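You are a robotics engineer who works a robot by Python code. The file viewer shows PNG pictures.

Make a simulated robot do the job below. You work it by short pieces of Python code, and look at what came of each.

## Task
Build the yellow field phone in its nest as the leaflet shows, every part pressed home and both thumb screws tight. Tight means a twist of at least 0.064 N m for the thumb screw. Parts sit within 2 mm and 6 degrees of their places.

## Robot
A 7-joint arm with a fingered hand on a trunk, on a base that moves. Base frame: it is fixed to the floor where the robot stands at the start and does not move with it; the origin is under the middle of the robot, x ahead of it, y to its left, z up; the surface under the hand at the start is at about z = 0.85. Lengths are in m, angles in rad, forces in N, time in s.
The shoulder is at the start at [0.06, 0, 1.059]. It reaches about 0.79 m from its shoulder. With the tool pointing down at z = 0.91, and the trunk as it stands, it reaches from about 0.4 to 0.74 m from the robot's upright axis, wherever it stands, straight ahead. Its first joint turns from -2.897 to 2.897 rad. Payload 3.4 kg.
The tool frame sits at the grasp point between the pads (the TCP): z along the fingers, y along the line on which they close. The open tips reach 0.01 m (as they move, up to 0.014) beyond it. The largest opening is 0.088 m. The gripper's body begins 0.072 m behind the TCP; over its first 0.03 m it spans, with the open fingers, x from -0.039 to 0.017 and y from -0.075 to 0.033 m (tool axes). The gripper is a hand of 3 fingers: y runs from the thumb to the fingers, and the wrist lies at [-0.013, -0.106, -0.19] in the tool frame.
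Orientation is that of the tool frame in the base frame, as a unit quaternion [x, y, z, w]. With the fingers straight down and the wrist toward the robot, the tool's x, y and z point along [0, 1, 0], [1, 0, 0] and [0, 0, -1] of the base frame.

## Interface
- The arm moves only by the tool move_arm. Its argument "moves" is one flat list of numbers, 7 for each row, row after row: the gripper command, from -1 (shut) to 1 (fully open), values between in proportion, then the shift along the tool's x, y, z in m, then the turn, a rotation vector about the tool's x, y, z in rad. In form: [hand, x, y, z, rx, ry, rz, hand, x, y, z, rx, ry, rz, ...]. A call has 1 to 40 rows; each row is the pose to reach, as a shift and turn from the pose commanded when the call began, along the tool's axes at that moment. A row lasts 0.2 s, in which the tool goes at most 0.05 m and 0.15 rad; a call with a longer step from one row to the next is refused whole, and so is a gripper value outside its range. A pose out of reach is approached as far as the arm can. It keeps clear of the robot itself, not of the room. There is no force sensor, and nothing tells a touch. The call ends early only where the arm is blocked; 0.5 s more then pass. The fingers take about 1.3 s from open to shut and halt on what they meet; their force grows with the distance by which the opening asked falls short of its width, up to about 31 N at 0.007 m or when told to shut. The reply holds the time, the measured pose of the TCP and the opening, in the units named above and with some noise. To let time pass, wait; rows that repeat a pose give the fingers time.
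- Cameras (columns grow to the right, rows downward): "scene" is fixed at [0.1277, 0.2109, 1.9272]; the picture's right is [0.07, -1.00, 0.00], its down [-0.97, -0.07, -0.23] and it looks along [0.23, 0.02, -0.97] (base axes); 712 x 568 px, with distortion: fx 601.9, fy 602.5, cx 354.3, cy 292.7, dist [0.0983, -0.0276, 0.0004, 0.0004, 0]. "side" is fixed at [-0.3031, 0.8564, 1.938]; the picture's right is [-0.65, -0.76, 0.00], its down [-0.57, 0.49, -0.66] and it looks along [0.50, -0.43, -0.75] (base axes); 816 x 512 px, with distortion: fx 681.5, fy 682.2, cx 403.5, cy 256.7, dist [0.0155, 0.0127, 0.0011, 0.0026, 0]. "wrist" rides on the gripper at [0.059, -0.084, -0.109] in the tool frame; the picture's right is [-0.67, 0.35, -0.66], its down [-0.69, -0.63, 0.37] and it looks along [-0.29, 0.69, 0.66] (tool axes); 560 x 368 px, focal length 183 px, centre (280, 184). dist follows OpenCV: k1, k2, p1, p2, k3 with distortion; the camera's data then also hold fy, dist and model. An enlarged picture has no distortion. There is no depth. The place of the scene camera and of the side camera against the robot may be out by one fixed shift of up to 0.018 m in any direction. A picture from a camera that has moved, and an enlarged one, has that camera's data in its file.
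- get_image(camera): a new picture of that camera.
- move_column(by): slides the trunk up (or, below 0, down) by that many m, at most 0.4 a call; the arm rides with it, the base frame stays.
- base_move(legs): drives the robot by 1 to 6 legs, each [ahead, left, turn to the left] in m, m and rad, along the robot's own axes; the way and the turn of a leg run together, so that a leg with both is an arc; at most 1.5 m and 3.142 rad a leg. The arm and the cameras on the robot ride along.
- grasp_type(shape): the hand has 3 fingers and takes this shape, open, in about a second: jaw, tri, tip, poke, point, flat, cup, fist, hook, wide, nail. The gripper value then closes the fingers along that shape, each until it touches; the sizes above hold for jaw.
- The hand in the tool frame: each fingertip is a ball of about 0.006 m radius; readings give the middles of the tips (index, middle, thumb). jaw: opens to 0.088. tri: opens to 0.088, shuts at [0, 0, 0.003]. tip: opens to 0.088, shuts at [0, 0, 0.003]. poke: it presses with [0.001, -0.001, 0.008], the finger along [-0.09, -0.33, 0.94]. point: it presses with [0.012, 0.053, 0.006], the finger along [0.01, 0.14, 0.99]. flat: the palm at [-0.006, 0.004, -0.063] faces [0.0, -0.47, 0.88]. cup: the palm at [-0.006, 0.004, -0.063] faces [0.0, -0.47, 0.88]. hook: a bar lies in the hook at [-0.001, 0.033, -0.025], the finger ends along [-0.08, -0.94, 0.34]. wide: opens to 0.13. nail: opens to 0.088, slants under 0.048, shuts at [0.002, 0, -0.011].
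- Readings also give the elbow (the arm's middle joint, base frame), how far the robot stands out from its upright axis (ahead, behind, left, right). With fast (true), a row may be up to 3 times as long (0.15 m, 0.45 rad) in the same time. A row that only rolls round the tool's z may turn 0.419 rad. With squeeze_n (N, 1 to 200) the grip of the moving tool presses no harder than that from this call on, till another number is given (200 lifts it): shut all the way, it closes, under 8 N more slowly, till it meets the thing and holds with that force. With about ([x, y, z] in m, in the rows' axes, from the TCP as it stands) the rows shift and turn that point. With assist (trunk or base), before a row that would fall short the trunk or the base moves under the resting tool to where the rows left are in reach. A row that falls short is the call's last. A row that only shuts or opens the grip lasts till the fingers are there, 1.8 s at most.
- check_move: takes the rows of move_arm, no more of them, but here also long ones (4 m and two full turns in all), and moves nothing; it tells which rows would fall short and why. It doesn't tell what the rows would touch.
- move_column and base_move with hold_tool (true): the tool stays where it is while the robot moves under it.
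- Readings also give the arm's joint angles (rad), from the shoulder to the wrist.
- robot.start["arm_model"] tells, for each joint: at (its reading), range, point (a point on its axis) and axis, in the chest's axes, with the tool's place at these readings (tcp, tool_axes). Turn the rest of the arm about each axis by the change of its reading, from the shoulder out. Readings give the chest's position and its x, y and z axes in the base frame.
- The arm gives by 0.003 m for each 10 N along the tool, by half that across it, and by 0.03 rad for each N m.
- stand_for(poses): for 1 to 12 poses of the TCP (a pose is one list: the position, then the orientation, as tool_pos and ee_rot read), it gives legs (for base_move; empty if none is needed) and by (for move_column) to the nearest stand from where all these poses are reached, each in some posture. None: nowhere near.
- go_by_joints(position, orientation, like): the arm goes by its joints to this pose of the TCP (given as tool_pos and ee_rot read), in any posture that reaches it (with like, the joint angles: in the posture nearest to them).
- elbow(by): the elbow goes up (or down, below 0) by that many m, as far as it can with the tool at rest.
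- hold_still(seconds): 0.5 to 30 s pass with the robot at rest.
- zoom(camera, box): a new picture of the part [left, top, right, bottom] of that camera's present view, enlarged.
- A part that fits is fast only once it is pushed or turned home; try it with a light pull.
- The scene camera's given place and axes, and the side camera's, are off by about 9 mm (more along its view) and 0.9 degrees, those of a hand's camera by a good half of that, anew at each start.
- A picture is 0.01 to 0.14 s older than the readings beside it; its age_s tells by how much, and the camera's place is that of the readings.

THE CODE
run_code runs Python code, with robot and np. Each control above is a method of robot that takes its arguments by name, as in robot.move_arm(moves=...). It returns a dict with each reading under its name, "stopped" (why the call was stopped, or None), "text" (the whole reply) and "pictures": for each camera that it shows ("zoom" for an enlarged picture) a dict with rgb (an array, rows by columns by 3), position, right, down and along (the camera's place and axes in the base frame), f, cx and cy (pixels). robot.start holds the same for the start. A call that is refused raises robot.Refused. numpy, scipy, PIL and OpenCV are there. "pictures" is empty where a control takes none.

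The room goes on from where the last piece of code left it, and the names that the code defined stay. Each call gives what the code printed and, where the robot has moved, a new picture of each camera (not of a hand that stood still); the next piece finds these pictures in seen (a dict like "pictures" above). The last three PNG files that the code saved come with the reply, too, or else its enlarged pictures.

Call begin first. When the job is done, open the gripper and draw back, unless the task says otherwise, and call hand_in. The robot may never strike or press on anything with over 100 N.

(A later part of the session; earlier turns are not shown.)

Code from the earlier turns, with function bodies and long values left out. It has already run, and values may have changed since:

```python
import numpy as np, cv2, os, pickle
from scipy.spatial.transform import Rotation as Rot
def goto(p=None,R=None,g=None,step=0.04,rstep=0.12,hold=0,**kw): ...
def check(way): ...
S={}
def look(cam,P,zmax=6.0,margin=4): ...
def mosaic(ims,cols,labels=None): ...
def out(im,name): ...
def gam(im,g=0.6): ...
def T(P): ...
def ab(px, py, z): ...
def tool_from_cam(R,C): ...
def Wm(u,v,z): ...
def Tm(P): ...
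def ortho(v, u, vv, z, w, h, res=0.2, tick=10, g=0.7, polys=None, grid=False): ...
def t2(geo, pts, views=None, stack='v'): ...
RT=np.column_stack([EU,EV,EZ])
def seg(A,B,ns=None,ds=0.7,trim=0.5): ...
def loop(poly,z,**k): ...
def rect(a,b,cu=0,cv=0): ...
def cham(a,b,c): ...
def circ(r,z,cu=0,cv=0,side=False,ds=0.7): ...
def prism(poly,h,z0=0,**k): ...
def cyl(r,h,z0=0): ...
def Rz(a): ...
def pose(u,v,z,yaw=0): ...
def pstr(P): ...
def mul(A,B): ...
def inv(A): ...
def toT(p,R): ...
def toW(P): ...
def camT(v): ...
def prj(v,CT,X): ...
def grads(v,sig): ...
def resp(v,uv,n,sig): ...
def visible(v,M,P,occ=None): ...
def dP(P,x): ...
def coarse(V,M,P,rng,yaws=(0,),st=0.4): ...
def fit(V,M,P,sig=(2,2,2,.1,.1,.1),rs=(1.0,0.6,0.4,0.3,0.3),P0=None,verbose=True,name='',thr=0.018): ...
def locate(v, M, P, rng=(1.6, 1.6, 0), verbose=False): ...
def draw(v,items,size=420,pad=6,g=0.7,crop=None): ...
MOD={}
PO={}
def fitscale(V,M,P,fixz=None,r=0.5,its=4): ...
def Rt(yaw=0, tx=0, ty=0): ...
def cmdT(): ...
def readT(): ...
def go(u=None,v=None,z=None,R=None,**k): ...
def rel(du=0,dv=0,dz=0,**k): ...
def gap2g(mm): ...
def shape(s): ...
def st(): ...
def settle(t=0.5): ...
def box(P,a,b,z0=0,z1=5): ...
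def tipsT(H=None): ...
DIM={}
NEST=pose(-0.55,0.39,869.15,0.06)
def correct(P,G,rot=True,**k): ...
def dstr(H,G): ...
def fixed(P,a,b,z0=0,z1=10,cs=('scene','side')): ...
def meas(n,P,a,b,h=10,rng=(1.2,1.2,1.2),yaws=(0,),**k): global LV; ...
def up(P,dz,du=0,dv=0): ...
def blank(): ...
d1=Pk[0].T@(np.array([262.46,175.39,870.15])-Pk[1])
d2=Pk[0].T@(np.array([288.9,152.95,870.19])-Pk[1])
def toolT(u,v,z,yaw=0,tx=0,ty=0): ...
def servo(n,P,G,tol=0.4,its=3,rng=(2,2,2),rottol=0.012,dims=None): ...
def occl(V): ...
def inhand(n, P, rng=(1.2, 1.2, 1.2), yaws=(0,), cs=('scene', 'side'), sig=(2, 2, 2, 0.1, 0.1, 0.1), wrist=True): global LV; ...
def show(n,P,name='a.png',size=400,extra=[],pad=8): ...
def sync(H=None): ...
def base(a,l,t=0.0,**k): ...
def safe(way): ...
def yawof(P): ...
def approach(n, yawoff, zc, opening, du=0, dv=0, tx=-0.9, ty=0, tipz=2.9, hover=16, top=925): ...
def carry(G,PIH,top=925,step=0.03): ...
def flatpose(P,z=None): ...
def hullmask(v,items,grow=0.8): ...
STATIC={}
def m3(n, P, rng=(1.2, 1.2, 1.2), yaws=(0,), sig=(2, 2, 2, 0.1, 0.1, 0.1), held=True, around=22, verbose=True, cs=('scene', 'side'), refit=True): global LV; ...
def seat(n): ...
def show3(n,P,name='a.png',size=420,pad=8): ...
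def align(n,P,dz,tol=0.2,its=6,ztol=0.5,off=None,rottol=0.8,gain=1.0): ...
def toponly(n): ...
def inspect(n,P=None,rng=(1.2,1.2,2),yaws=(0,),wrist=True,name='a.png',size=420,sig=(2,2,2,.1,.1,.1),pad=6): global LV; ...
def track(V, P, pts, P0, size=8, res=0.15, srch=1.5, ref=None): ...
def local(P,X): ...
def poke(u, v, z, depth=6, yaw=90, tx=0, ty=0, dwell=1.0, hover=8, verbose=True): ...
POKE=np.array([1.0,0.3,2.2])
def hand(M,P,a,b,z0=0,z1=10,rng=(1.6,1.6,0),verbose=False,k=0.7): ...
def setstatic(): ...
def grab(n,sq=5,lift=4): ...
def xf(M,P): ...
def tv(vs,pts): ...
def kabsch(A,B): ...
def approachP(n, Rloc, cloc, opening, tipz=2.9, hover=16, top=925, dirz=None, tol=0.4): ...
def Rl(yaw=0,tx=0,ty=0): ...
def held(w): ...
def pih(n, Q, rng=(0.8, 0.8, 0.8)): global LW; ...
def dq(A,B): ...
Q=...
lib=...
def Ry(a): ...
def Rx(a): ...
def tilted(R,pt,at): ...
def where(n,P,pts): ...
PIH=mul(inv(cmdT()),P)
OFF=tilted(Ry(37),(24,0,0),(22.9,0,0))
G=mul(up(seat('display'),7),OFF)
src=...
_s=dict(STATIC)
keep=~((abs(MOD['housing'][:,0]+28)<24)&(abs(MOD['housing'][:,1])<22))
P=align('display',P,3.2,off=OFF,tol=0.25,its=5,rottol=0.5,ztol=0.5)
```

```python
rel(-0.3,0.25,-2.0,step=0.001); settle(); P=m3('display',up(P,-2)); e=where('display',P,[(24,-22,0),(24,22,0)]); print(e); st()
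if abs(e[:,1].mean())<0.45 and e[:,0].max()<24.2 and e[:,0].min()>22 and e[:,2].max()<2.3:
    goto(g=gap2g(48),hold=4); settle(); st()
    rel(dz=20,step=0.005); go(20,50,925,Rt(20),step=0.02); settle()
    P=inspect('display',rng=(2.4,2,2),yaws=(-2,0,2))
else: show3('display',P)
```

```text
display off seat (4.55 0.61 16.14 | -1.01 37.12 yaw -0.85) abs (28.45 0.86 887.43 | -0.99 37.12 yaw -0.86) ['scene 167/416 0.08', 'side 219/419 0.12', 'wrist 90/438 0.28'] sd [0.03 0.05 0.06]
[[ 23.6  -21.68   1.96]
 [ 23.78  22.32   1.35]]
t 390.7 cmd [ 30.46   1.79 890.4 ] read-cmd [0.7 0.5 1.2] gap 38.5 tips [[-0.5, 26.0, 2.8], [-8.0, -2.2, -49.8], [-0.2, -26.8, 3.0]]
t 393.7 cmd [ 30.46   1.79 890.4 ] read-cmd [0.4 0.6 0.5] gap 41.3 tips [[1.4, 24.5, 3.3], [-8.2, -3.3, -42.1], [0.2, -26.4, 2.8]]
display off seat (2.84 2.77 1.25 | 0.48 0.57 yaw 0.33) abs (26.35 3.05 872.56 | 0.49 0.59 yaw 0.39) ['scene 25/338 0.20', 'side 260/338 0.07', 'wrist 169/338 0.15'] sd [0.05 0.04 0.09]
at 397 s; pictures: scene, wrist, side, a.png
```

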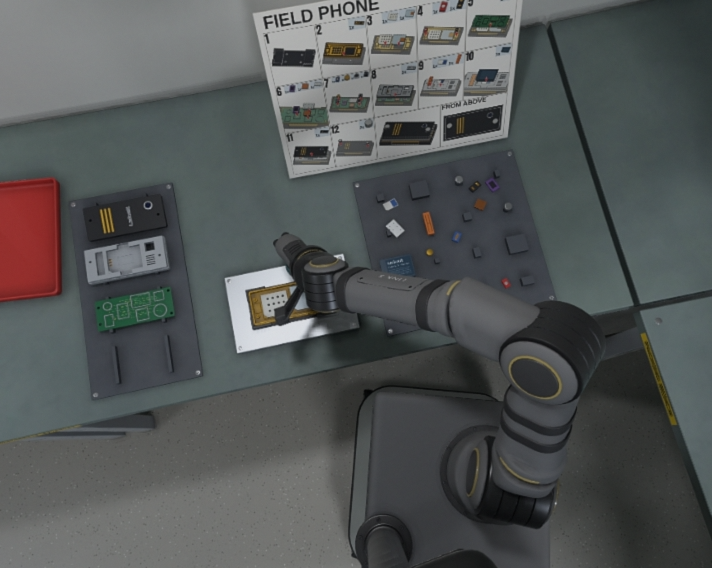

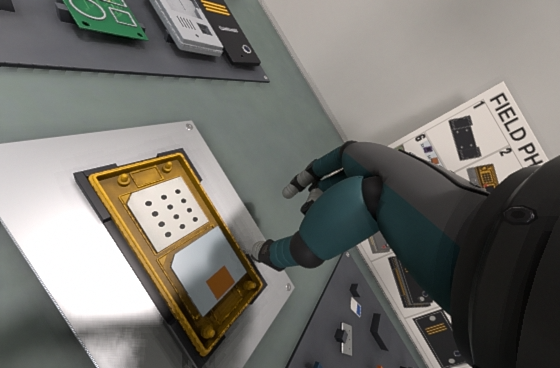

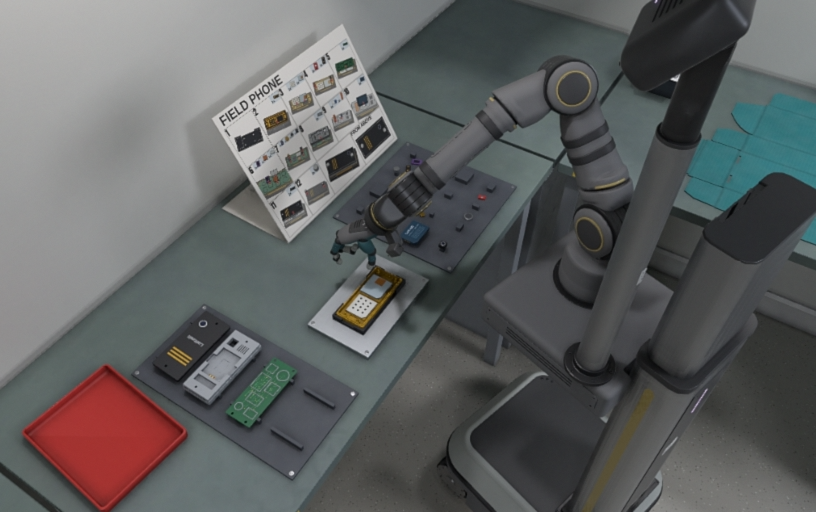

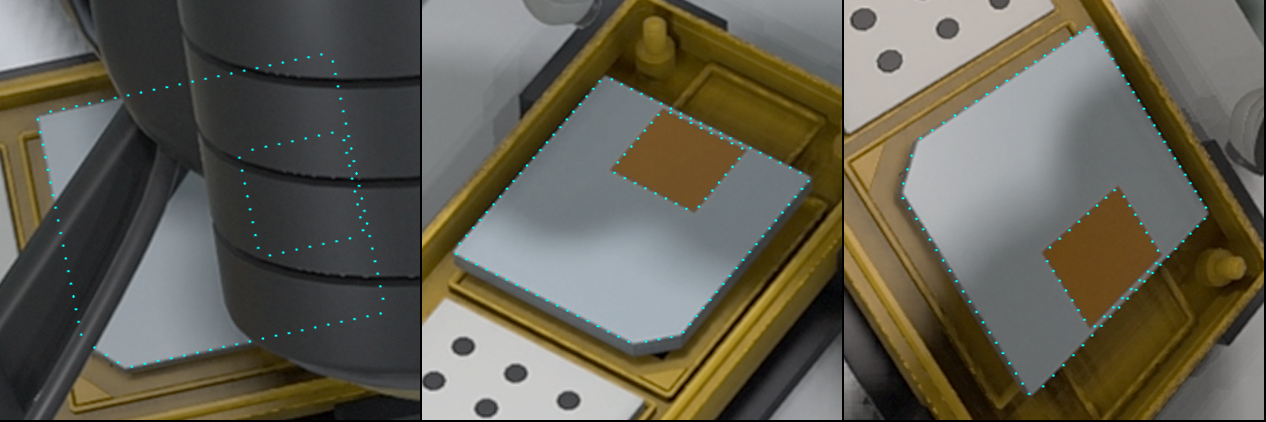

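```python
lib=r'''
def drag(at,d,depth=0.8,yaw=90,hover=8,tx=0,ty=0,step=0.001,lift=True):
    # at: point on the top face (table mm); d: list of (du,dv[,dz]) moves
    R=Rt(yaw,tx,ty); c=np.array(at,float)+[0,0,6.2]-(RT.T@R)@POKE
    go(c[0],c[1],c[2]+hover,R,step=0.02); go(z=c[2]+1.5,step=0.003); settle()
    e=readT()[1]-cmdT()[1]; go(z=c[2]-depth-0.5*e[2],step=0.001); settle(); st()
    for m in d: rel(*m,step=step)
    settle(); st()
    if lift: rel(dz=hover+2,step=0.003)
def park(): go(max(15,Tm(S['cp'])[0]),48,max(918,Tm(S['cp'])[2]),Rt(90),step=0.025); settle()
def on(P,x): return P[0]@np.array(x,float)+P[1]
'''
open('/workdir/lib8.py','a').write(lib); exec(lib)
go(24,20,925,Rt(90)); shape('poke')
drag(on(P,(-3,-2,4.4)),[(-4,-4,-0.8)]); go(z=918); park()
P=inspect('display',rng=(2.4,2.4,2),yaws=(-2,0,2))
```

```text
t 405.1 cmd [ 23.7    1.99 883.97] read-cmd [-0.3 -0.8  2.5] gap 0.0 tips [[1.6, -0.3, 3.0], [-7.1, -2.6, -39.6], [4.8, -3.2, -34.5]]
t 407.3 cmd [ 19.7   -2.01 883.17] read-cmd [-0.6  0.7  1.7] gap 0.0 tips [[2.0, -2.1, 1.4], [-7.1, -2.6, -39.6], [4.8, -3.2, -34.5]]
display off seat (2.20 2.06 1.72 | 0.16 -0.00 yaw -0.15) abs (26.05 2.32 873.02 | 0.18 -0.01 yaw -0.09) ['scene 144/338 0.17', 'side 234/338 0.10', 'wrist 212/338 0.07'] sd [0.02 0.03 0.04]
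at 411 s; pictures: scene, wrist, side, a.png
```

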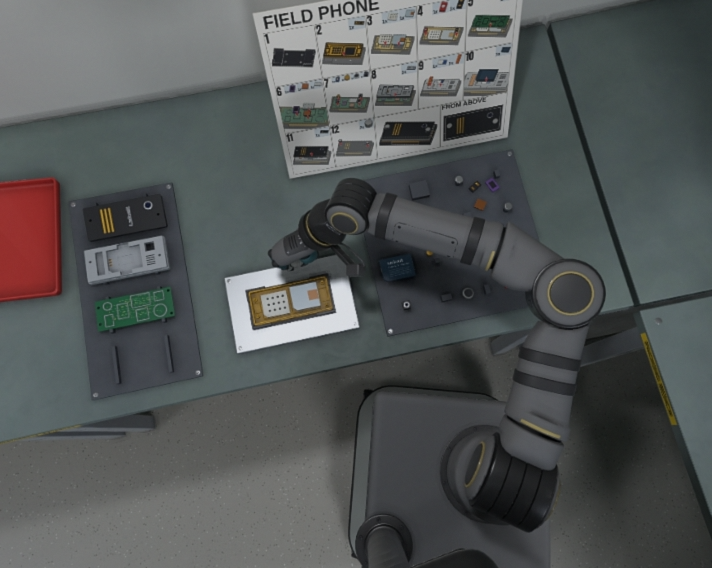

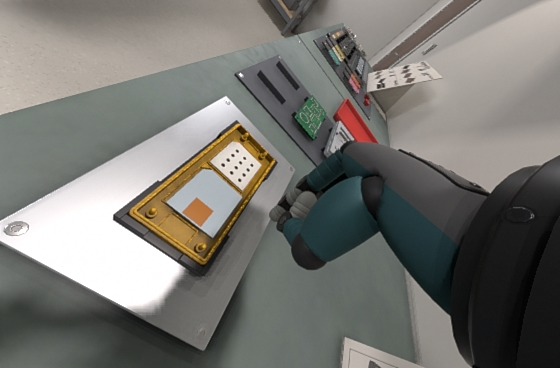

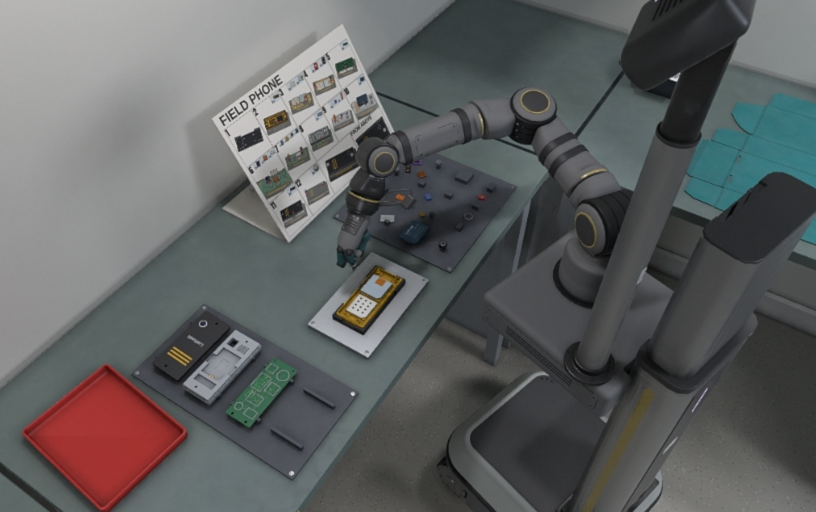

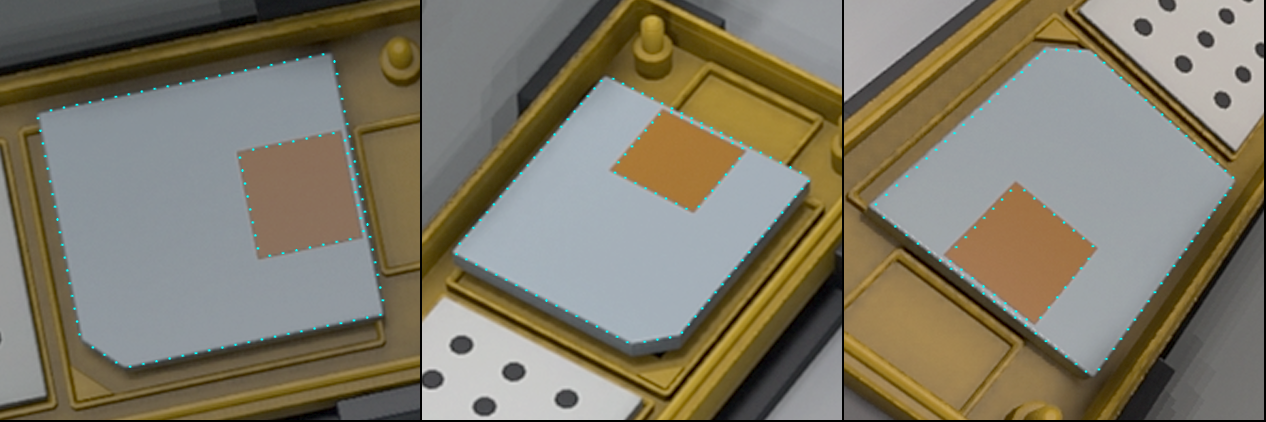

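```python
lib=r'''
def quick(n,P,rng=(1.6,1.6,1.2),yaws=(0,),top=True):
    global LV
    a,b,h=DIM[n]; LV=occl(fixed(P,a,b,0,h)); M=toponly(n) if top else MOD[n]
    for v in LV: v.mask=hullmask(v,[(MOD[n],P)]+STATIC.get('hide',[]))
    STATIC['P']=fit(LV,STATIC['M'],flatpose(STATIC['P'],STATIC['z']),sig=(.5,.5,.02,.0003,.0003,.005),rs=(0.8,0.6,0.4,0.3),verbose=False)
    for v in LV: v.mask=None
    Q=fit(LV,M,coarse(LV,M,P,rng,yaws),verbose=False); print(n,'off seat',pstr(mul(inv(seat(n)),Q))); return Q
'''
open('/workdir/lib8.py','a').write(lib); exec(lib)
R=Rt(90,-28); safe([(Wm(24,0,915),R),(Wm(24,0,884),R)])
go(24,5,915,R)
drag(on(P,(-4,-4,4.4)),[(-1.5,-1.5,-0.3)],depth=0.7,tx=-28,lift=False); P=quick('display',P)
for k in range(4):
    e=mul(inv(seat('display')),P)[1]
    if e[2]<0.45: break
    d=-e[:2]; d=d/np.linalg.norm(d)*1.6
    rel(d[0],d[1],-0.35,step=0.001); settle(); P=quick('display',P); st()
rel(dz=12,step=0.003); go(z=918); park(); P=inspect('display',rng=(2.4,2.4,2),yaws=(-2,0,2))
```

```text
t 416.9 cmd [ 23.34  -0.69 884.71] read-cmd [ 1.3 -0.1 -0.3] gap 0.0 tips [[1.8, 1.3, 3.3], [-7.1, -2.6, -39.6], [4.8, -3.2, -34.5]]
t 419.0 cmd [ 21.84  -2.19 884.41] read-cmd [-1.  -0.1  0.4] gap 0.0 tips [[2.4, 0.2, 2.2], [-7.1, -2.6, -39.6], [4.8, -3.2, -34.5]]
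display off seat (2.17 2.08 1.71 | 3.98 -3.24 yaw -0.53)
display off seat (2.20 2.18 1.61 | 4.19 -3.59 yaw -0.52)
t 420.5 cmd [ 20.69  -3.3  884.06] read-cmd [-1.  -0.2 -0.7] gap 0.0 tips [[1.5, 0.2, 2.7], [-7.1, -2.6, -39.6], [4.8, -3.2, -34.5]]
display off seat (2.21 2.13 1.50 | 4.19 -3.34 yaw -0.31)
t 421.4 cmd [ 19.55  -4.43 883.71] read-cmd [-0.8 -0.7  0.2] gap 0.0 tips [[1.4, -0.8, 2.0], [-7.1, -2.6, -39.6], [4.8, -3.2, -34.5]]
display off seat (2.20 2.07 1.62 | 4.05 -3.46 yaw -0.44)
t 422.9 cmd [ 18.4   -5.53 883.36] read-cmd [-0.8 -0.4  0.8] gap 0.0 tips [[2.2, 0.3, 3.5], [-7.1, -2.6, -39.6], [4.8, -3.2, -34.5]]
display off seat (2.41 1.98 1.54 | 3.87 -3.18 yaw -0.31)
t 424.1 cmd [ 17.23  -6.63 883.01] read-cmd [ 0.3 -0.3  0.9] gap 0.0 tips [[2.2, 0.3, 3.5], [-7.1, -2.6, -39.6], [4.8, -3.2, -34.5]]
display off seat (1.84 1.85 1.93 | 0.33 0.40 yaw 0.05) abs (25.57 2.15 873.23 | 0.33 0.40 yaw 0.10) ['scene 137/338 0.18', 'side 281/338 0.07', 'wrist 154/338 0.13'] sd [0.03 0.02 0.05]
at 428 s; pictures: scene, wrist, side, a.png
```

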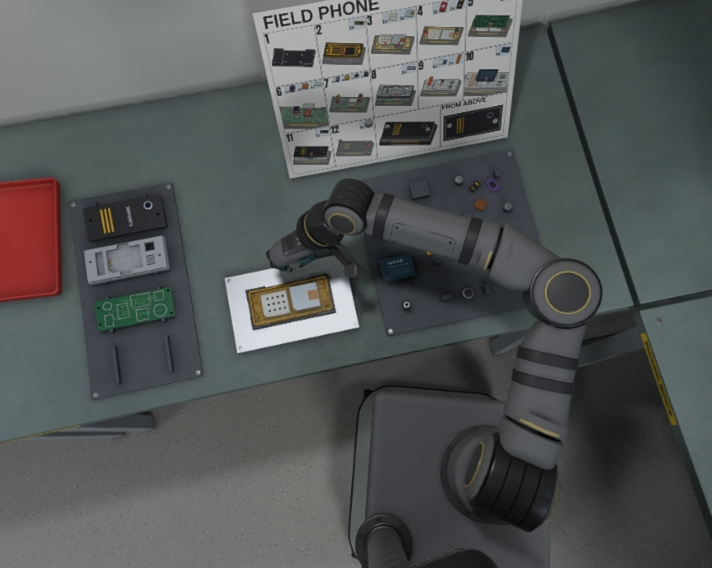

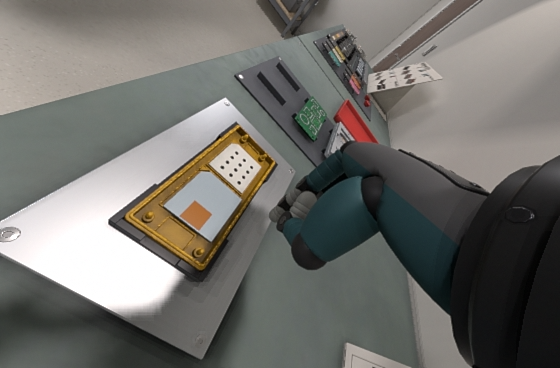

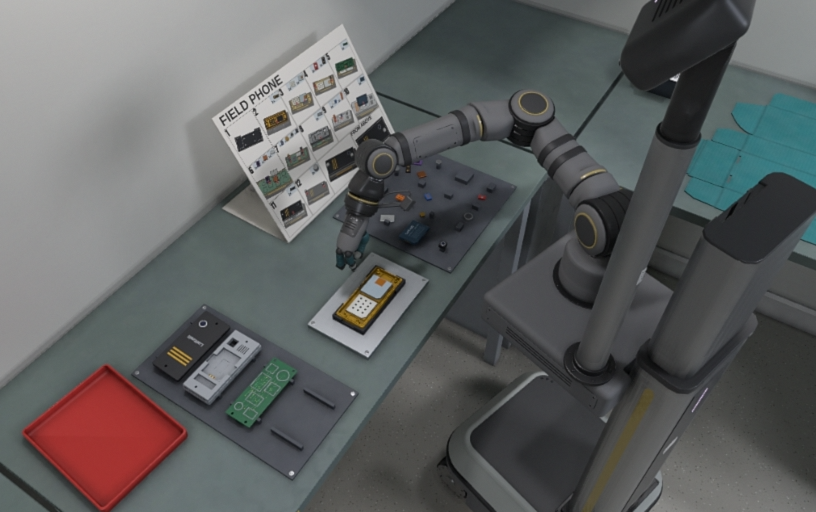

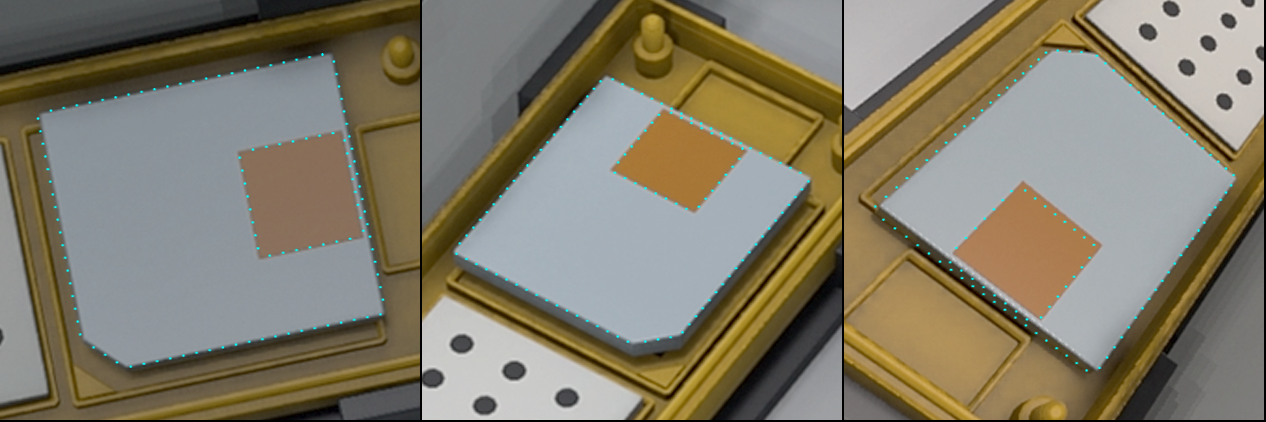

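```python
P=quick('display',P)
lib=r'''
def ball(c,R,step=0.003):
    # bring the poke ball's centre to c (table mm)
    t=np.array(c,float)-(RT.T@R)@POKE; return go(t[0],t[1],t[2],R,step=step)
def ballpos(): 
    H=readT(); return H[0]@POKE+H[1]
def fixpos(n=1):
    # measured hand pose from the wrist picture on the phone
    global LW
    w=look('wrist',box(STATIC['P'],110,62,0,8)); w.mask=hullmask(w,STATIC.get('hide',[])); LW=w
    return locate(w,STATIC['M'],STATIC['P'],rng=(1.6,1.6,0.8))
'''
open('/workdir/lib8.py','a').write(lib); exec(lib)
POKE=np.array([1.5,0.0,2.4])
FL=871.3; s=seat('display')[1]; R=Rt(0,0)
edge=on(P,(24,0,4.4)); print(edge)
ball((edge[0]+8.3,s[1],905),R,0.02); ball((edge[0]+8.3,s[1],FL+12),R,0.006); settle(); print(ballpos())
ball((edge[0]+8.3,s[1],FL+8.3),R); settle(); print(ballpos()); st()
for k in range(5):
    rel(du=-1.5 if k==0 else -1.0,step=0.001); settle(); P=quick('display',P); print(ballpos().round(1))
    if mul(inv(seat('display')),P)[1][0]<0.25: break
out(mosaic([draw(v,[(toponly('display')[::3],P)],size=450,pad=16) for v in LV],2),'a.png')
```

```text
display off seat (1.68 1.72 2.11 | 0.34 0.26 yaw -0.03)
[ 49.5187   1.9675 877.689 ]
[ 58.5657  -0.1695 884.394 ]
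[ 57.1955   0.1346 879.694 ]
t 434.8 cmd [ 59.32   0.26 882.  ] read-cmd [-0.6 -0.1  0.1] gap 0.0 tips [[2.6, 0.8, 2.0], [-7.1, -2.6, -39.6], [4.8, -3.2, -34.5]]
display off seat (1.99 2.00 1.47 | 0.60 0.29 yaw 0.12)
[ 56.4  -1.4 879.9]
display off seat (0.14 2.00 0.52 | 3.30 0.34 yaw -1.96)
[ 54.6  -1.2 880.2]
at 437 s; pictures: scene, wrist, side, a.png
```

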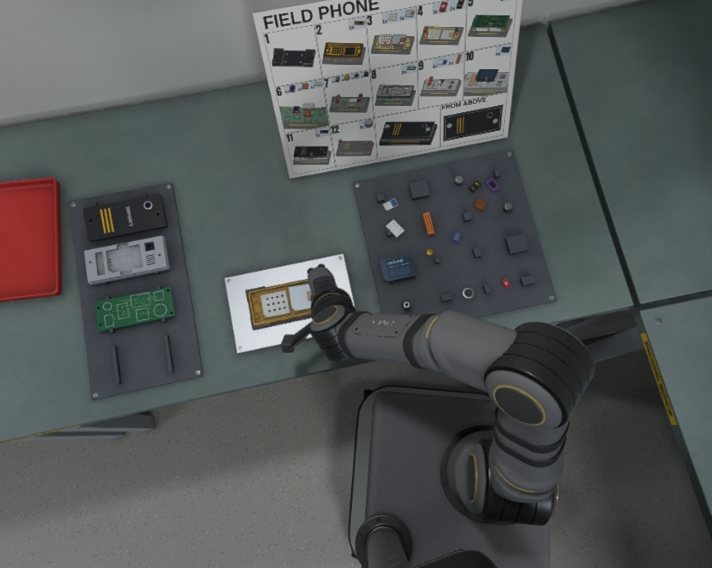

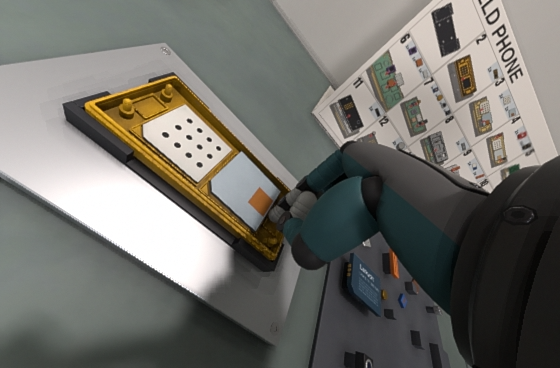

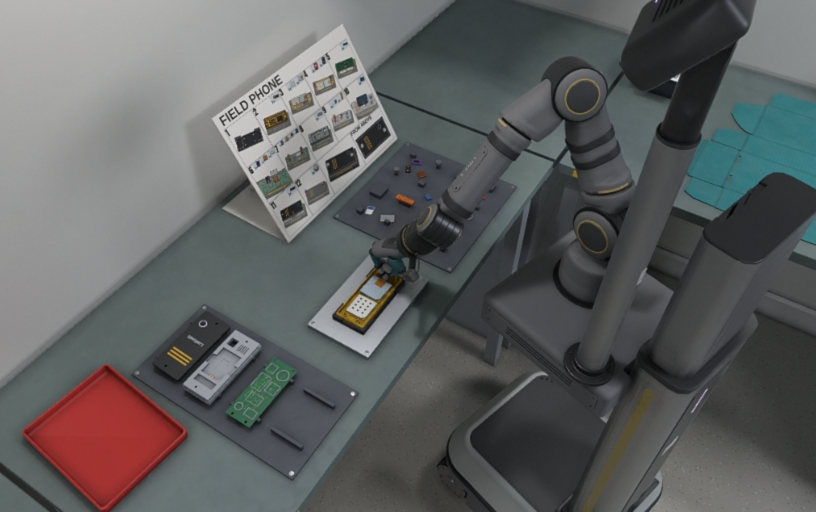

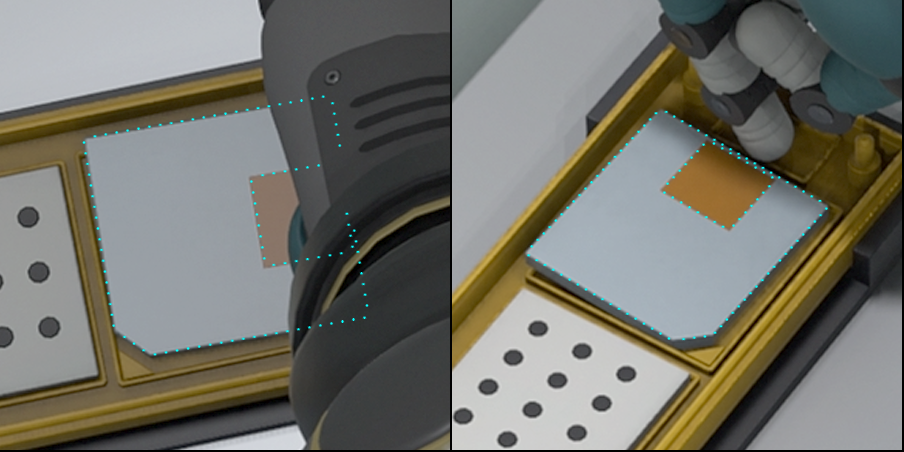

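```python
rel(du=2,step=0.002); rel(dz=20,step=0.005)
edge=on(P,(-7,21.9,4.4)); print(edge); R=Rt(0,16)
ball((edge[0],edge[1]-1.2,900),R,0.01); ball((edge[0],edge[1]-1.2,edge[2]+10),R,0.005); settle()
H=fixpos(); b=H[0]@POKE+H[1]; print(b.round(2),ballpos().round(2))
rel(0,(edge[1]-1.2-b[1]),edge[2]+5.6-b[2],step=0.0015); settle(); print(ballpos().round(1)); st()
for k in range(6):
    rel(dv=-1.2,dz=-0.15,step=0.001); settle(); P=quick('display',P); print(ballpos().round(1))
    e=mul(inv(seat('display')),P)[1]
    if e[1]<0.4: break
w=look('wrist',[Wm(*(ballpos()+d)) for d in ([-15,-15,-10],[15,15,10],[-15,15,0],[15,-15,0])])
out(mosaic([draw(v,[(toponly('display')[::3],P)],size=450,pad=10) for v in LV[1:]]+[gam(w.rgb)],2),'a.png')
```

```text
[ 17.35    24.1305 877.5005]
[ 16.58  23.57 887.67] [ 16.04  22.81 887.49]
[ 16.7  23.6 884.4]
t 445.0 cmd [ 18.85  22.95 885.24] read-cmd [-0.7  1.3  1.5] gap 0.0 tips [[1.5, -1.8, 2.2], [-7.1, -2.6, -39.6], [4.8, -3.2, -34.5]]
display off seat (0.19 1.92 1.76 | 1.00 -0.07 yaw -1.84)
[ 16.1  20.8 884.4]
display off seat (0.33 1.91 1.17 | 2.22 -0.03 yaw -2.01)
[ 16.5  20.8 885. ]
display off seat (0.29 1.87 1.21 | 2.35 -0.07 yaw -2.05)
[ 15.8  20.7 886.8]
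display off seat (0.14 1.13 1.04 | 2.94 0.23 yaw -2.73)
[ 17.1  18.4 885.6]
display off seat (0.01 0.58 0.95 | 2.73 0.37 yaw -2.32)
[ 18.1  16.7 883.1]
display off seat (-0.16 0.68 1.16 | 2.77 0.42 yaw -2.17)
[ 16.9  15.8 883.6]
at 454 s; pictures: scene, wrist, side, a.png
```

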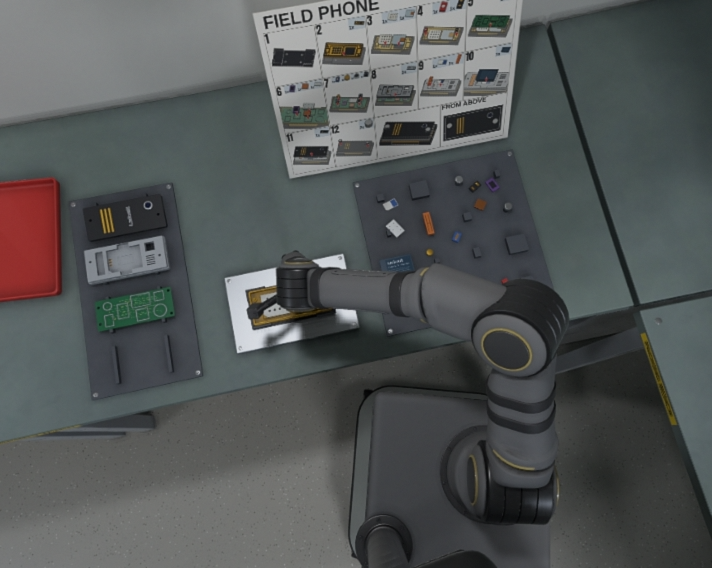

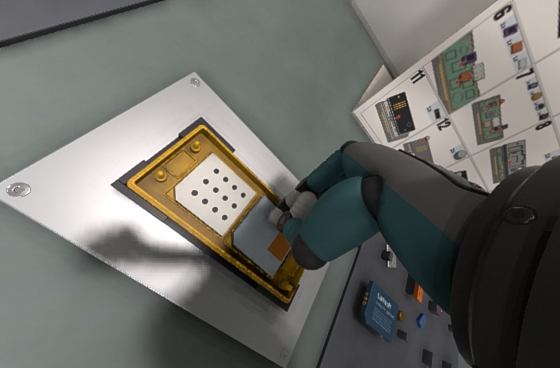

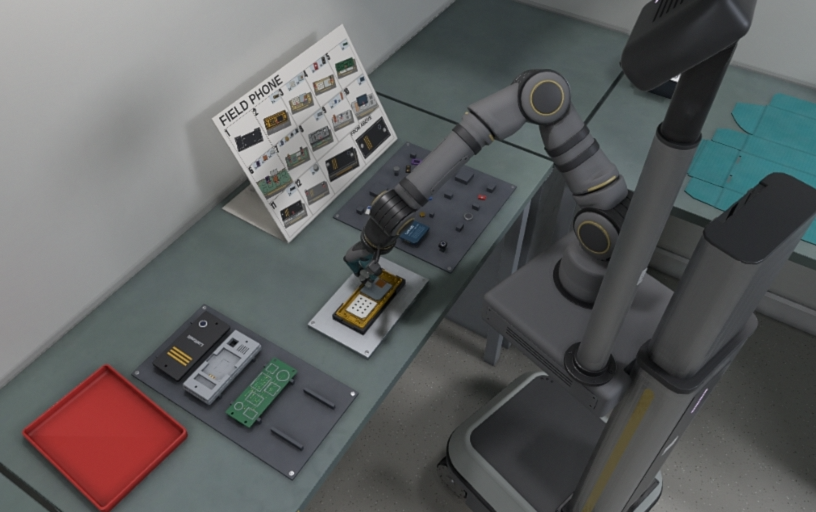

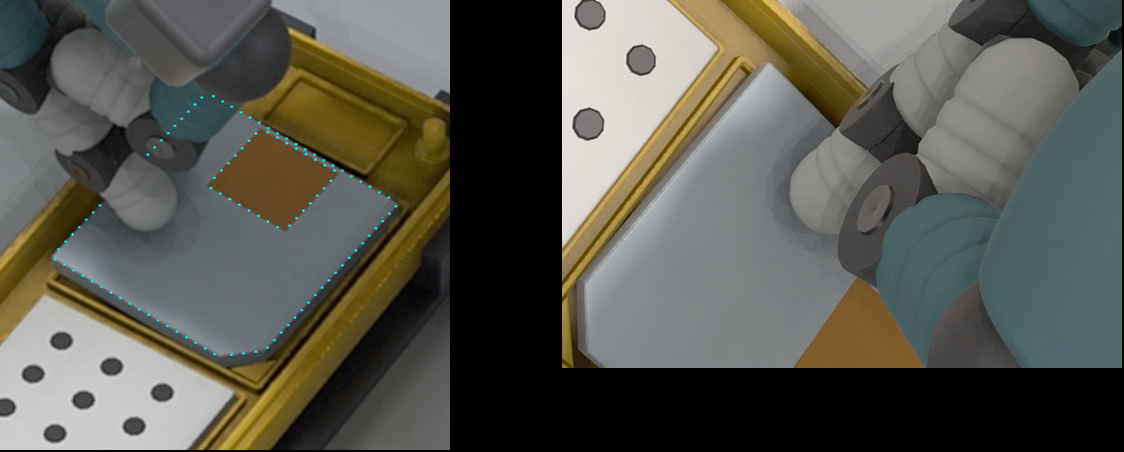

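```python
rel(dz=8,step=0.003); settle(); P=quick('display',P)
edge=on(P,(-17,21.9,4.4)); print(edge); R=Rt(0,16)
ball((edge[0],edge[1]-1.4,edge[2]+11),R,0.005); settle()
H=fixpos(); b=H[0]@POKE+H[1]; print(b.round(2),ballpos().round(2))
rel(0,(edge[1]-1.4-b[1]),edge[2]+5.6-b[2],step=0.0015); settle(); print(ballpos().round(1)); st()
for k in range(5):
    rel(dv=-1.1,dz=-0.15,step=0.001); settle(); P=quick('display',P); print(ballpos().round(1))
    e=mul(inv(seat('display')),P)
    if abs(yawof(e))<0.9 and e[1][2]<0.5: break
rel(dz=12,step=0.003); go(z=918); park(); P=inspect('display',rng=(1.2,1.2,1.6),yaws=(-2,-1,0,1))
```

```text
display off seat (0.39 1.85 0.63 | 3.11 0.08 yaw -2.56)
[  7.9496  25.1096 877.5381]
[  8.08  23.69 888.33] [  6.81  23.69 888.48]
[  6.8  23.4 883.9]
t 460.0 cmd [  9.45  24.39 885.66] read-cmd [-1.1 -0.4  0.5] gap 0.0 tips [[1.6, 0.0, 1.6], [-7.1, -2.6, -39.6], [4.8, -3.2, -34.5]]
display off seat (0.00 1.31 1.40 | 2.64 -0.11 yaw -2.83)
[  6.4  22.4 884.1]
display off seat (0.05 1.15 1.41 | 2.77 -0.16 yaw -2.85)
[  7.3  21.1 885.8]
display off seat (-1.71 -0.27 3.82 | 2.72 -0.01 yaw -2.65)
[  6.8  19.3 884.7]
display off seat (-3.38 -1.77 6.28 | 2.56 0.36 yaw -2.30)
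[  7.1  18.4 883.3]
display off seat (-5.59 -3.16 9.57 | 2.15 0.42 yaw -2.42)
[  6.3  18.5 885.1]
display off seat (-0.18 1.76 1.55 | 3.14 0.62 yaw -2.90) abs (23.70 2.78 872.85 | 3.15 0.62 yaw -2.86) ['scene 155/338 0.15', 'side 275/338 0.07', 'wrist 185/338 0.14'] sd [0.02 0.02 0.04]
at 474 s; pictures: scene, wrist, side, a.png
```

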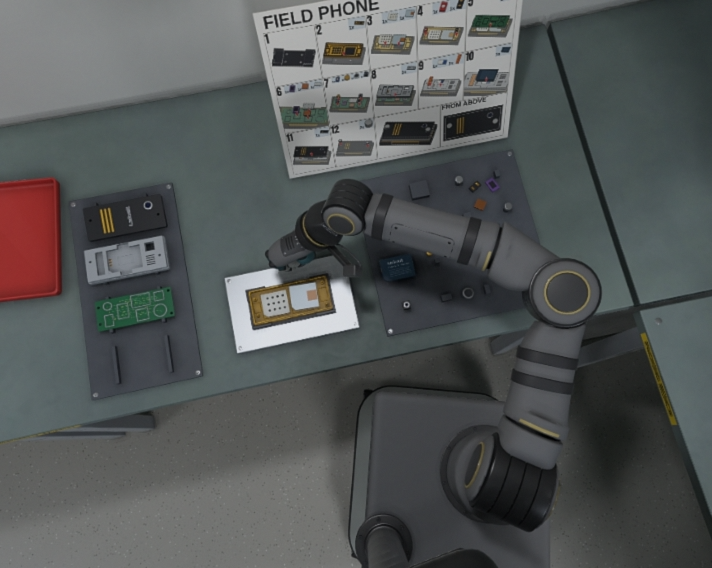

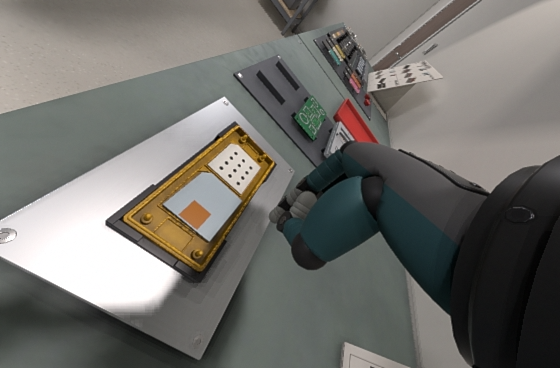

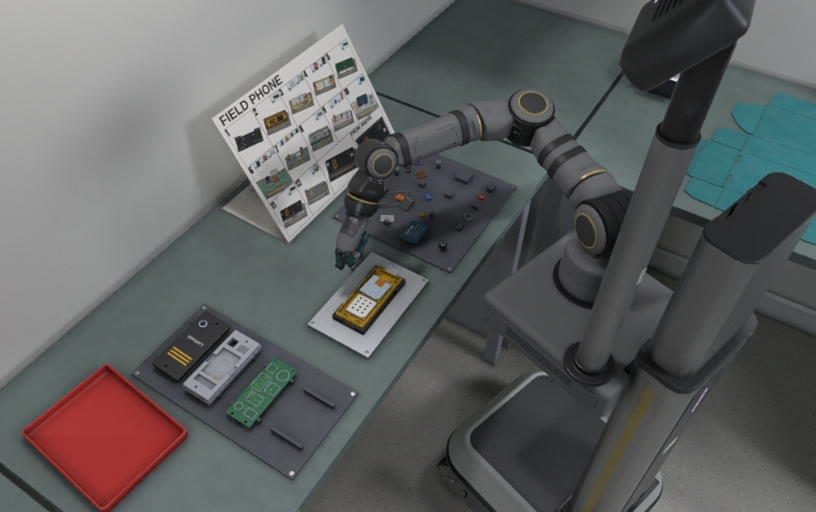

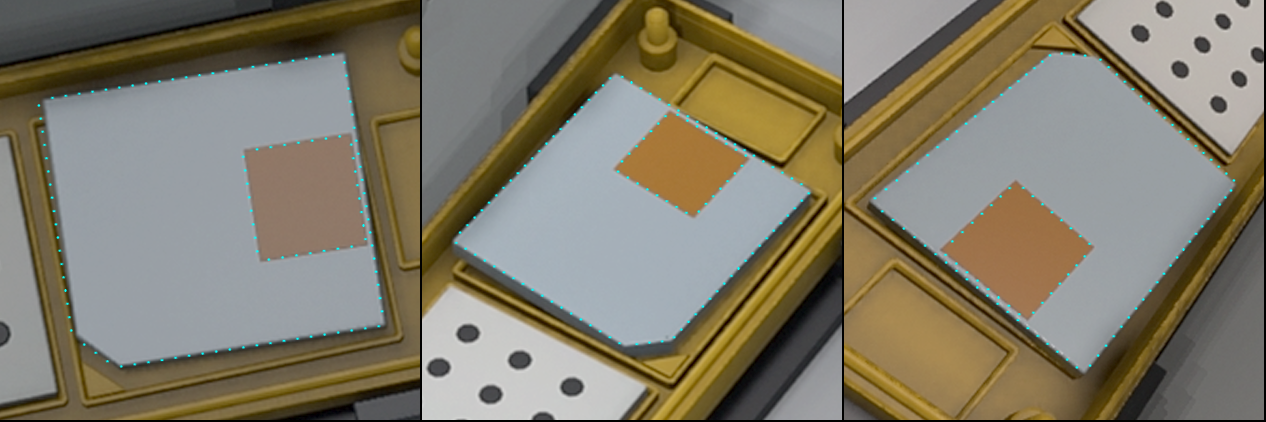

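```python
HP=STATIC['P']; print(pstr(HP)); PO['housing']=flatpose(HP,869.35)
MOD['shell']=np.vstack([STATIC['M'][~((abs(STATIC['M'][:,0]-25)<26.5)&(abs(STATIC['M'][:,1])<26)&(STATIC['M'][:,2]<5))]]); DIM['shell']=DIM['housing']; PO['shell']=flatpose(HP,869.5)
go(0,0,930,Rt(0)); shape('tri')
v=approachP('shell',Rl(0,-0.5),(0,0,5.0),74)
goto(g=-1,hold=1,squeeze_n=18); settle(); st()
rel(dz=9,step=0.002); settle(); P=inhand('shell',up(PO['shell'],8.5),rng=(1.6,1.6,2)); PIH=mul(inv(cmdT()),P); show('shell',P,size=330)
c=Tm(S['cp']); print(check([(Wm(c[0],c[1],925),S['cR']),(Wm(c[0],c[1]+20,925),S['cR']@Rot.from_rotvec([np.radians(-42),0,0]).as_matrix())]))
print(mul((np.eye(3),np.zeros(3)),(RT.T@S['cR']@Rot.from_rotvec([np.radians(-42),0,0]).as_matrix(),np.zeros(3)))[0].round(2))
```

```text
(-0.12 1.05 869.50 | 0.01 -0.01 yaw 0.04)
servo 0 d=[ 0.44 -0.09  0.27] rot(mrad)=[-3.3 -1.3 -1.2]
servo 3 d=[0.82 0.11 0.19] rot(mrad)=[-5.2 -1.  -1.3]
t 485.5 cmd [  0.44   0.5  876.82] read-cmd [-1.2  1.1  1. ] gap 75.7 tips [[6.9, 43.5, 3.1], [-6.9, 42.9, 4.1], [0.4, -44.0, 2.7]]
t 487.4 cmd [  0.44   0.5  876.82] read-cmd [-1.2  1.2  1. ] gap 56.5 tips [[7.5, 33.0, 4.0], [-7.0, 32.6, 2.5], [0.1, -36.2, 4.1]]
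shell (-0.93 -0.35 877.18 | -0.70 0.25 yaw 0.36) ['scene 204/860 0.20', 'side 203/860 0.20'] sd [0.03 0.04 0.08]
  wrist (0.24 1.21 877.20 | 1.41 -2.44 yaw 0.17) ['wrist 290/860 0.17'] sd [0.04 0.13 0.14]
every row is in reach
fingertips at the last pose, as now bent (base frame): [[0.404, 0.369, 0.944], [0.408, 0.355, 0.945], [0.357, 0.347, 0.899]]
[[-1.   -0.   -0.  ]
 [-0.    0.74  0.68]
 [-0.    0.68 -0.74]]
at 489 s; pictures: scene, wrist, side, a.png
```

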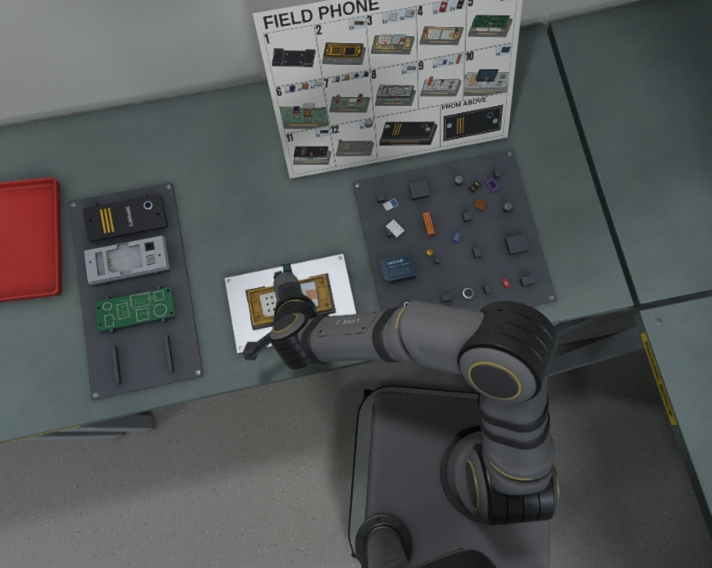

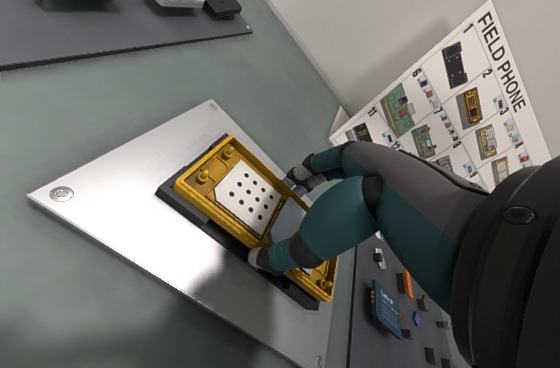

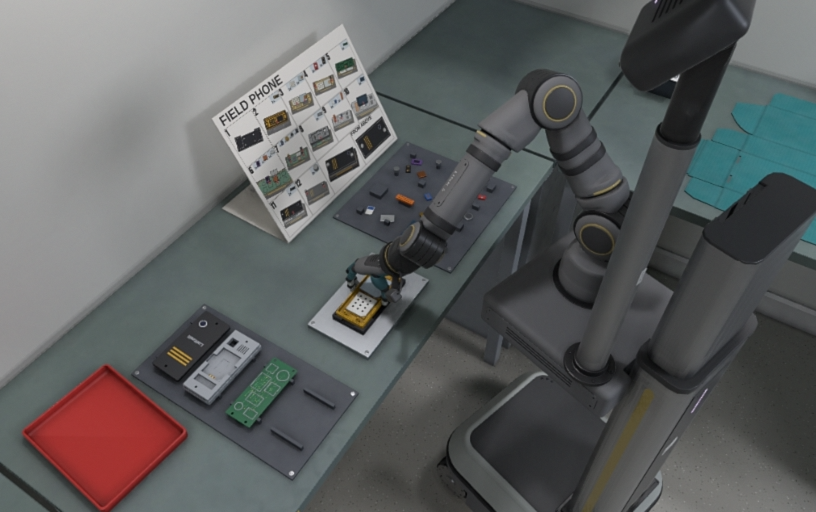

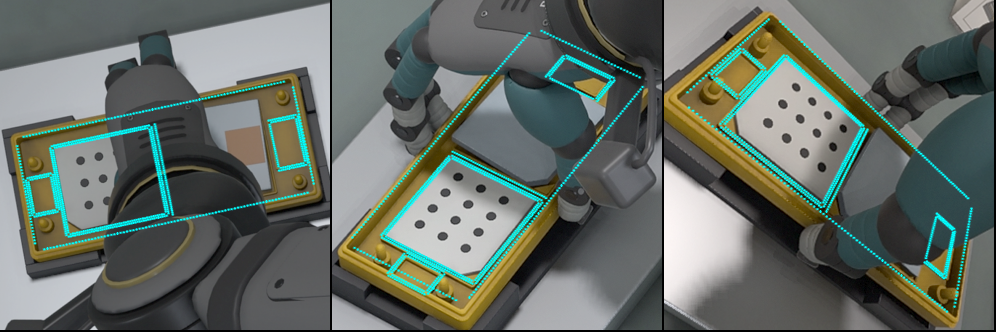

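```python
R0=S['cR'].copy(); C0=Tm(S['cp']).copy(); ims=[]
def snap():
    Pp=mul(readT(),PIH); w=look('wrist',[Wm(*on(Pp,x)) for x in [(-8,-26,4),(-8,28,4),(14,28,4),(14,-26,4)]]); ims.append(cv2.resize(gam(w.rgb,0.7),(560,368)))
snap(); go(C0[0],C0[1]+10,905,step=0.008)
for a_ in (25,33,40):
    goto(R=R0@Rot.from_rotvec([np.radians(-a_),0,0]).as_matrix(),rstep=0.06); settle(1.0); snap(); st(); held(58)
out(mosaic(ims,2),'a.png')
```

```text
t 493.6 cmd [  0.44  10.5  905.  ] read-cmd [-1.3 -0.5 -0.1] gap 56.6 tips [[7.5, 33.0, 4.0], [-7.9, 33.5, 3.7], [-0.1, -35.7, 3.2]]
t 495.9 cmd [  0.44  10.5  905.  ] read-cmd [-0.6  2.1  0.3] gap 56.6 tips [[7.5, 33.0, 4.0], [-7.9, 33.5, 3.7], [-0.1, -35.7, 3.2]]
t 497.9 cmd [  0.44  10.5  905.  ] read-cmd [-0.6  0.7  1. ] gap 56.6 tips [[7.5, 33.0, 4.0], [-7.9, 33.5, 3.7], [-0.1, -35.7, 3.2]]
at 498 s; pictures: scene, wrist, side, a.png
```

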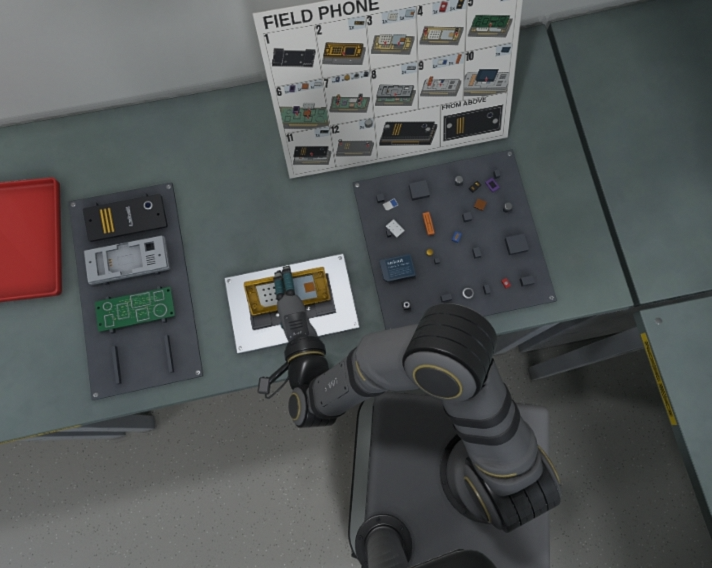

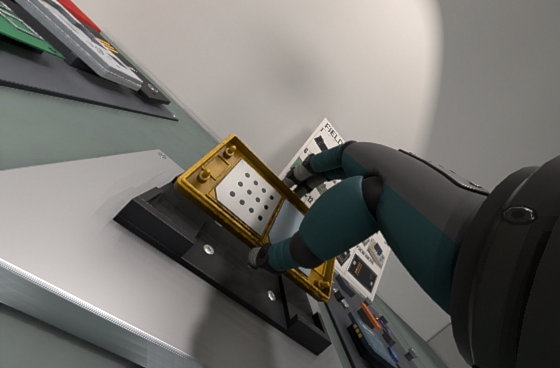

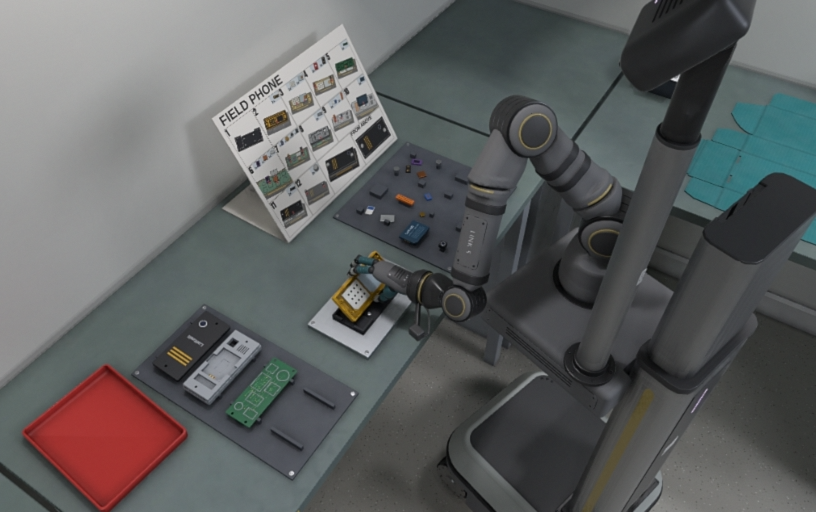

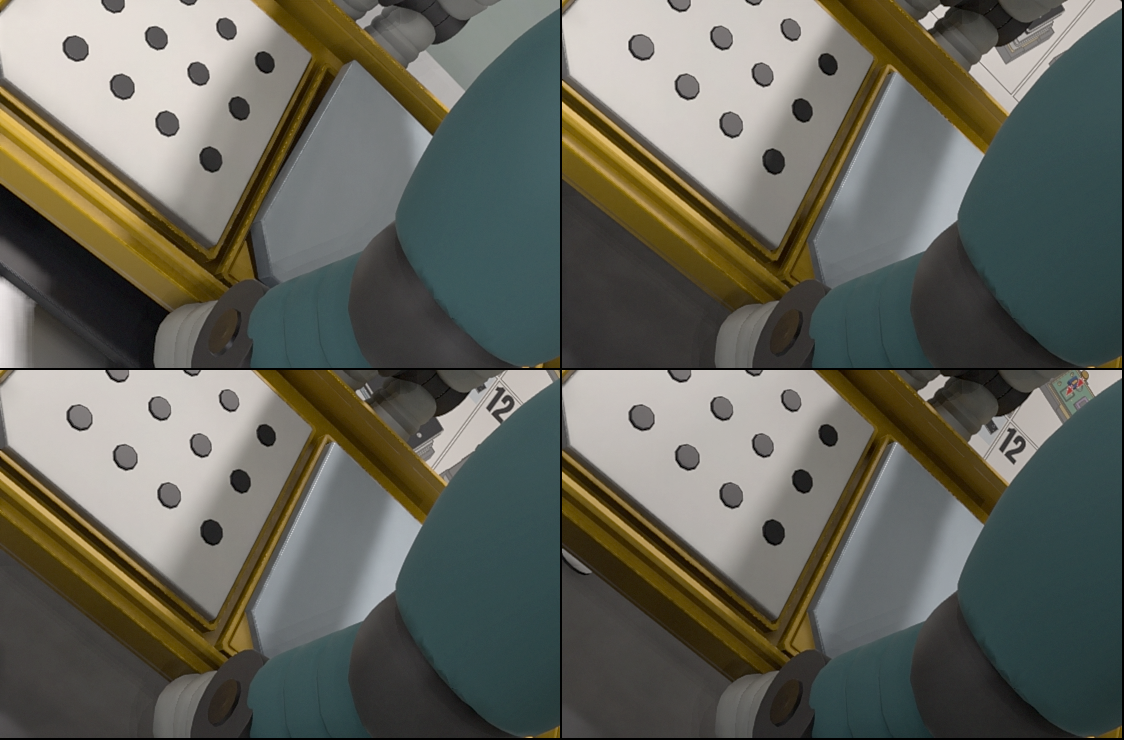

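```python
goto(R=R0,rstep=0.06); go(C0[0],C0[1],C0[2]+0.5,step=0.005); settle(); st()
def endrims():
    o=[]
    for (cu,a_,b_) in [(-60.05,12,18),(58.45,14,24)]:
        o+=loop(rect(a_+1.1,b_+1.1,cu,-0.05),3.7,ds=0.7)+loop(rect(a_-1.1,b_-1.1,cu,-0.05),3.7,ds=0.7)
    return np.array(o)
LIP=np.array(loop(rect(133.4,55.5),11.0,ds=1.0,trim=3))
KD=np.array(sum([circ(2.0,3.8,d1[0]+(d2[0]-d1[0])*i/3,d1[1]+(d2[1]-d1[1])*j/2) for i in range(4) for j in range(3)],[]))
DP=np.array(loop(rect(16.9,17.7,14.7,0),4.45))
KL=pose(-28.0,-0.35,1.8); DL=pose(24.0,-0.35,1.8)
MOD['shell']=np.vstack([LIP,endrims(),xf(KD,KL),xf(DP,DL)])
P=inhand('shell',up(NEST,8.5),rng=(2,2,2),yaws=(-1,0,1)); show('shell',P,size=420)
```

```text
t 503.0 cmd [  0.44   0.5  886.32] read-cmd [-0.   0.8  1.6] gap 55.7 tips [[7.8, 33.3, 3.5], [-7.5, 32.9, 4.2], [0.2, -36.2, 3.0]]
shell (-0.87 0.16 878.93 | 0.58 1.16 yaw 0.28) ['scene 407/1006 0.14', 'side 433/1006 0.09'] sd [0.02 0.03 0.06]
  wrist (-1.82 -1.12 878.29 | -0.03 1.53 yaw 0.36) ['wrist 391/1006 0.12'] sd [0.04 0.11 0.12]
at 503 s; pictures: scene, wrist, side, a.png
```

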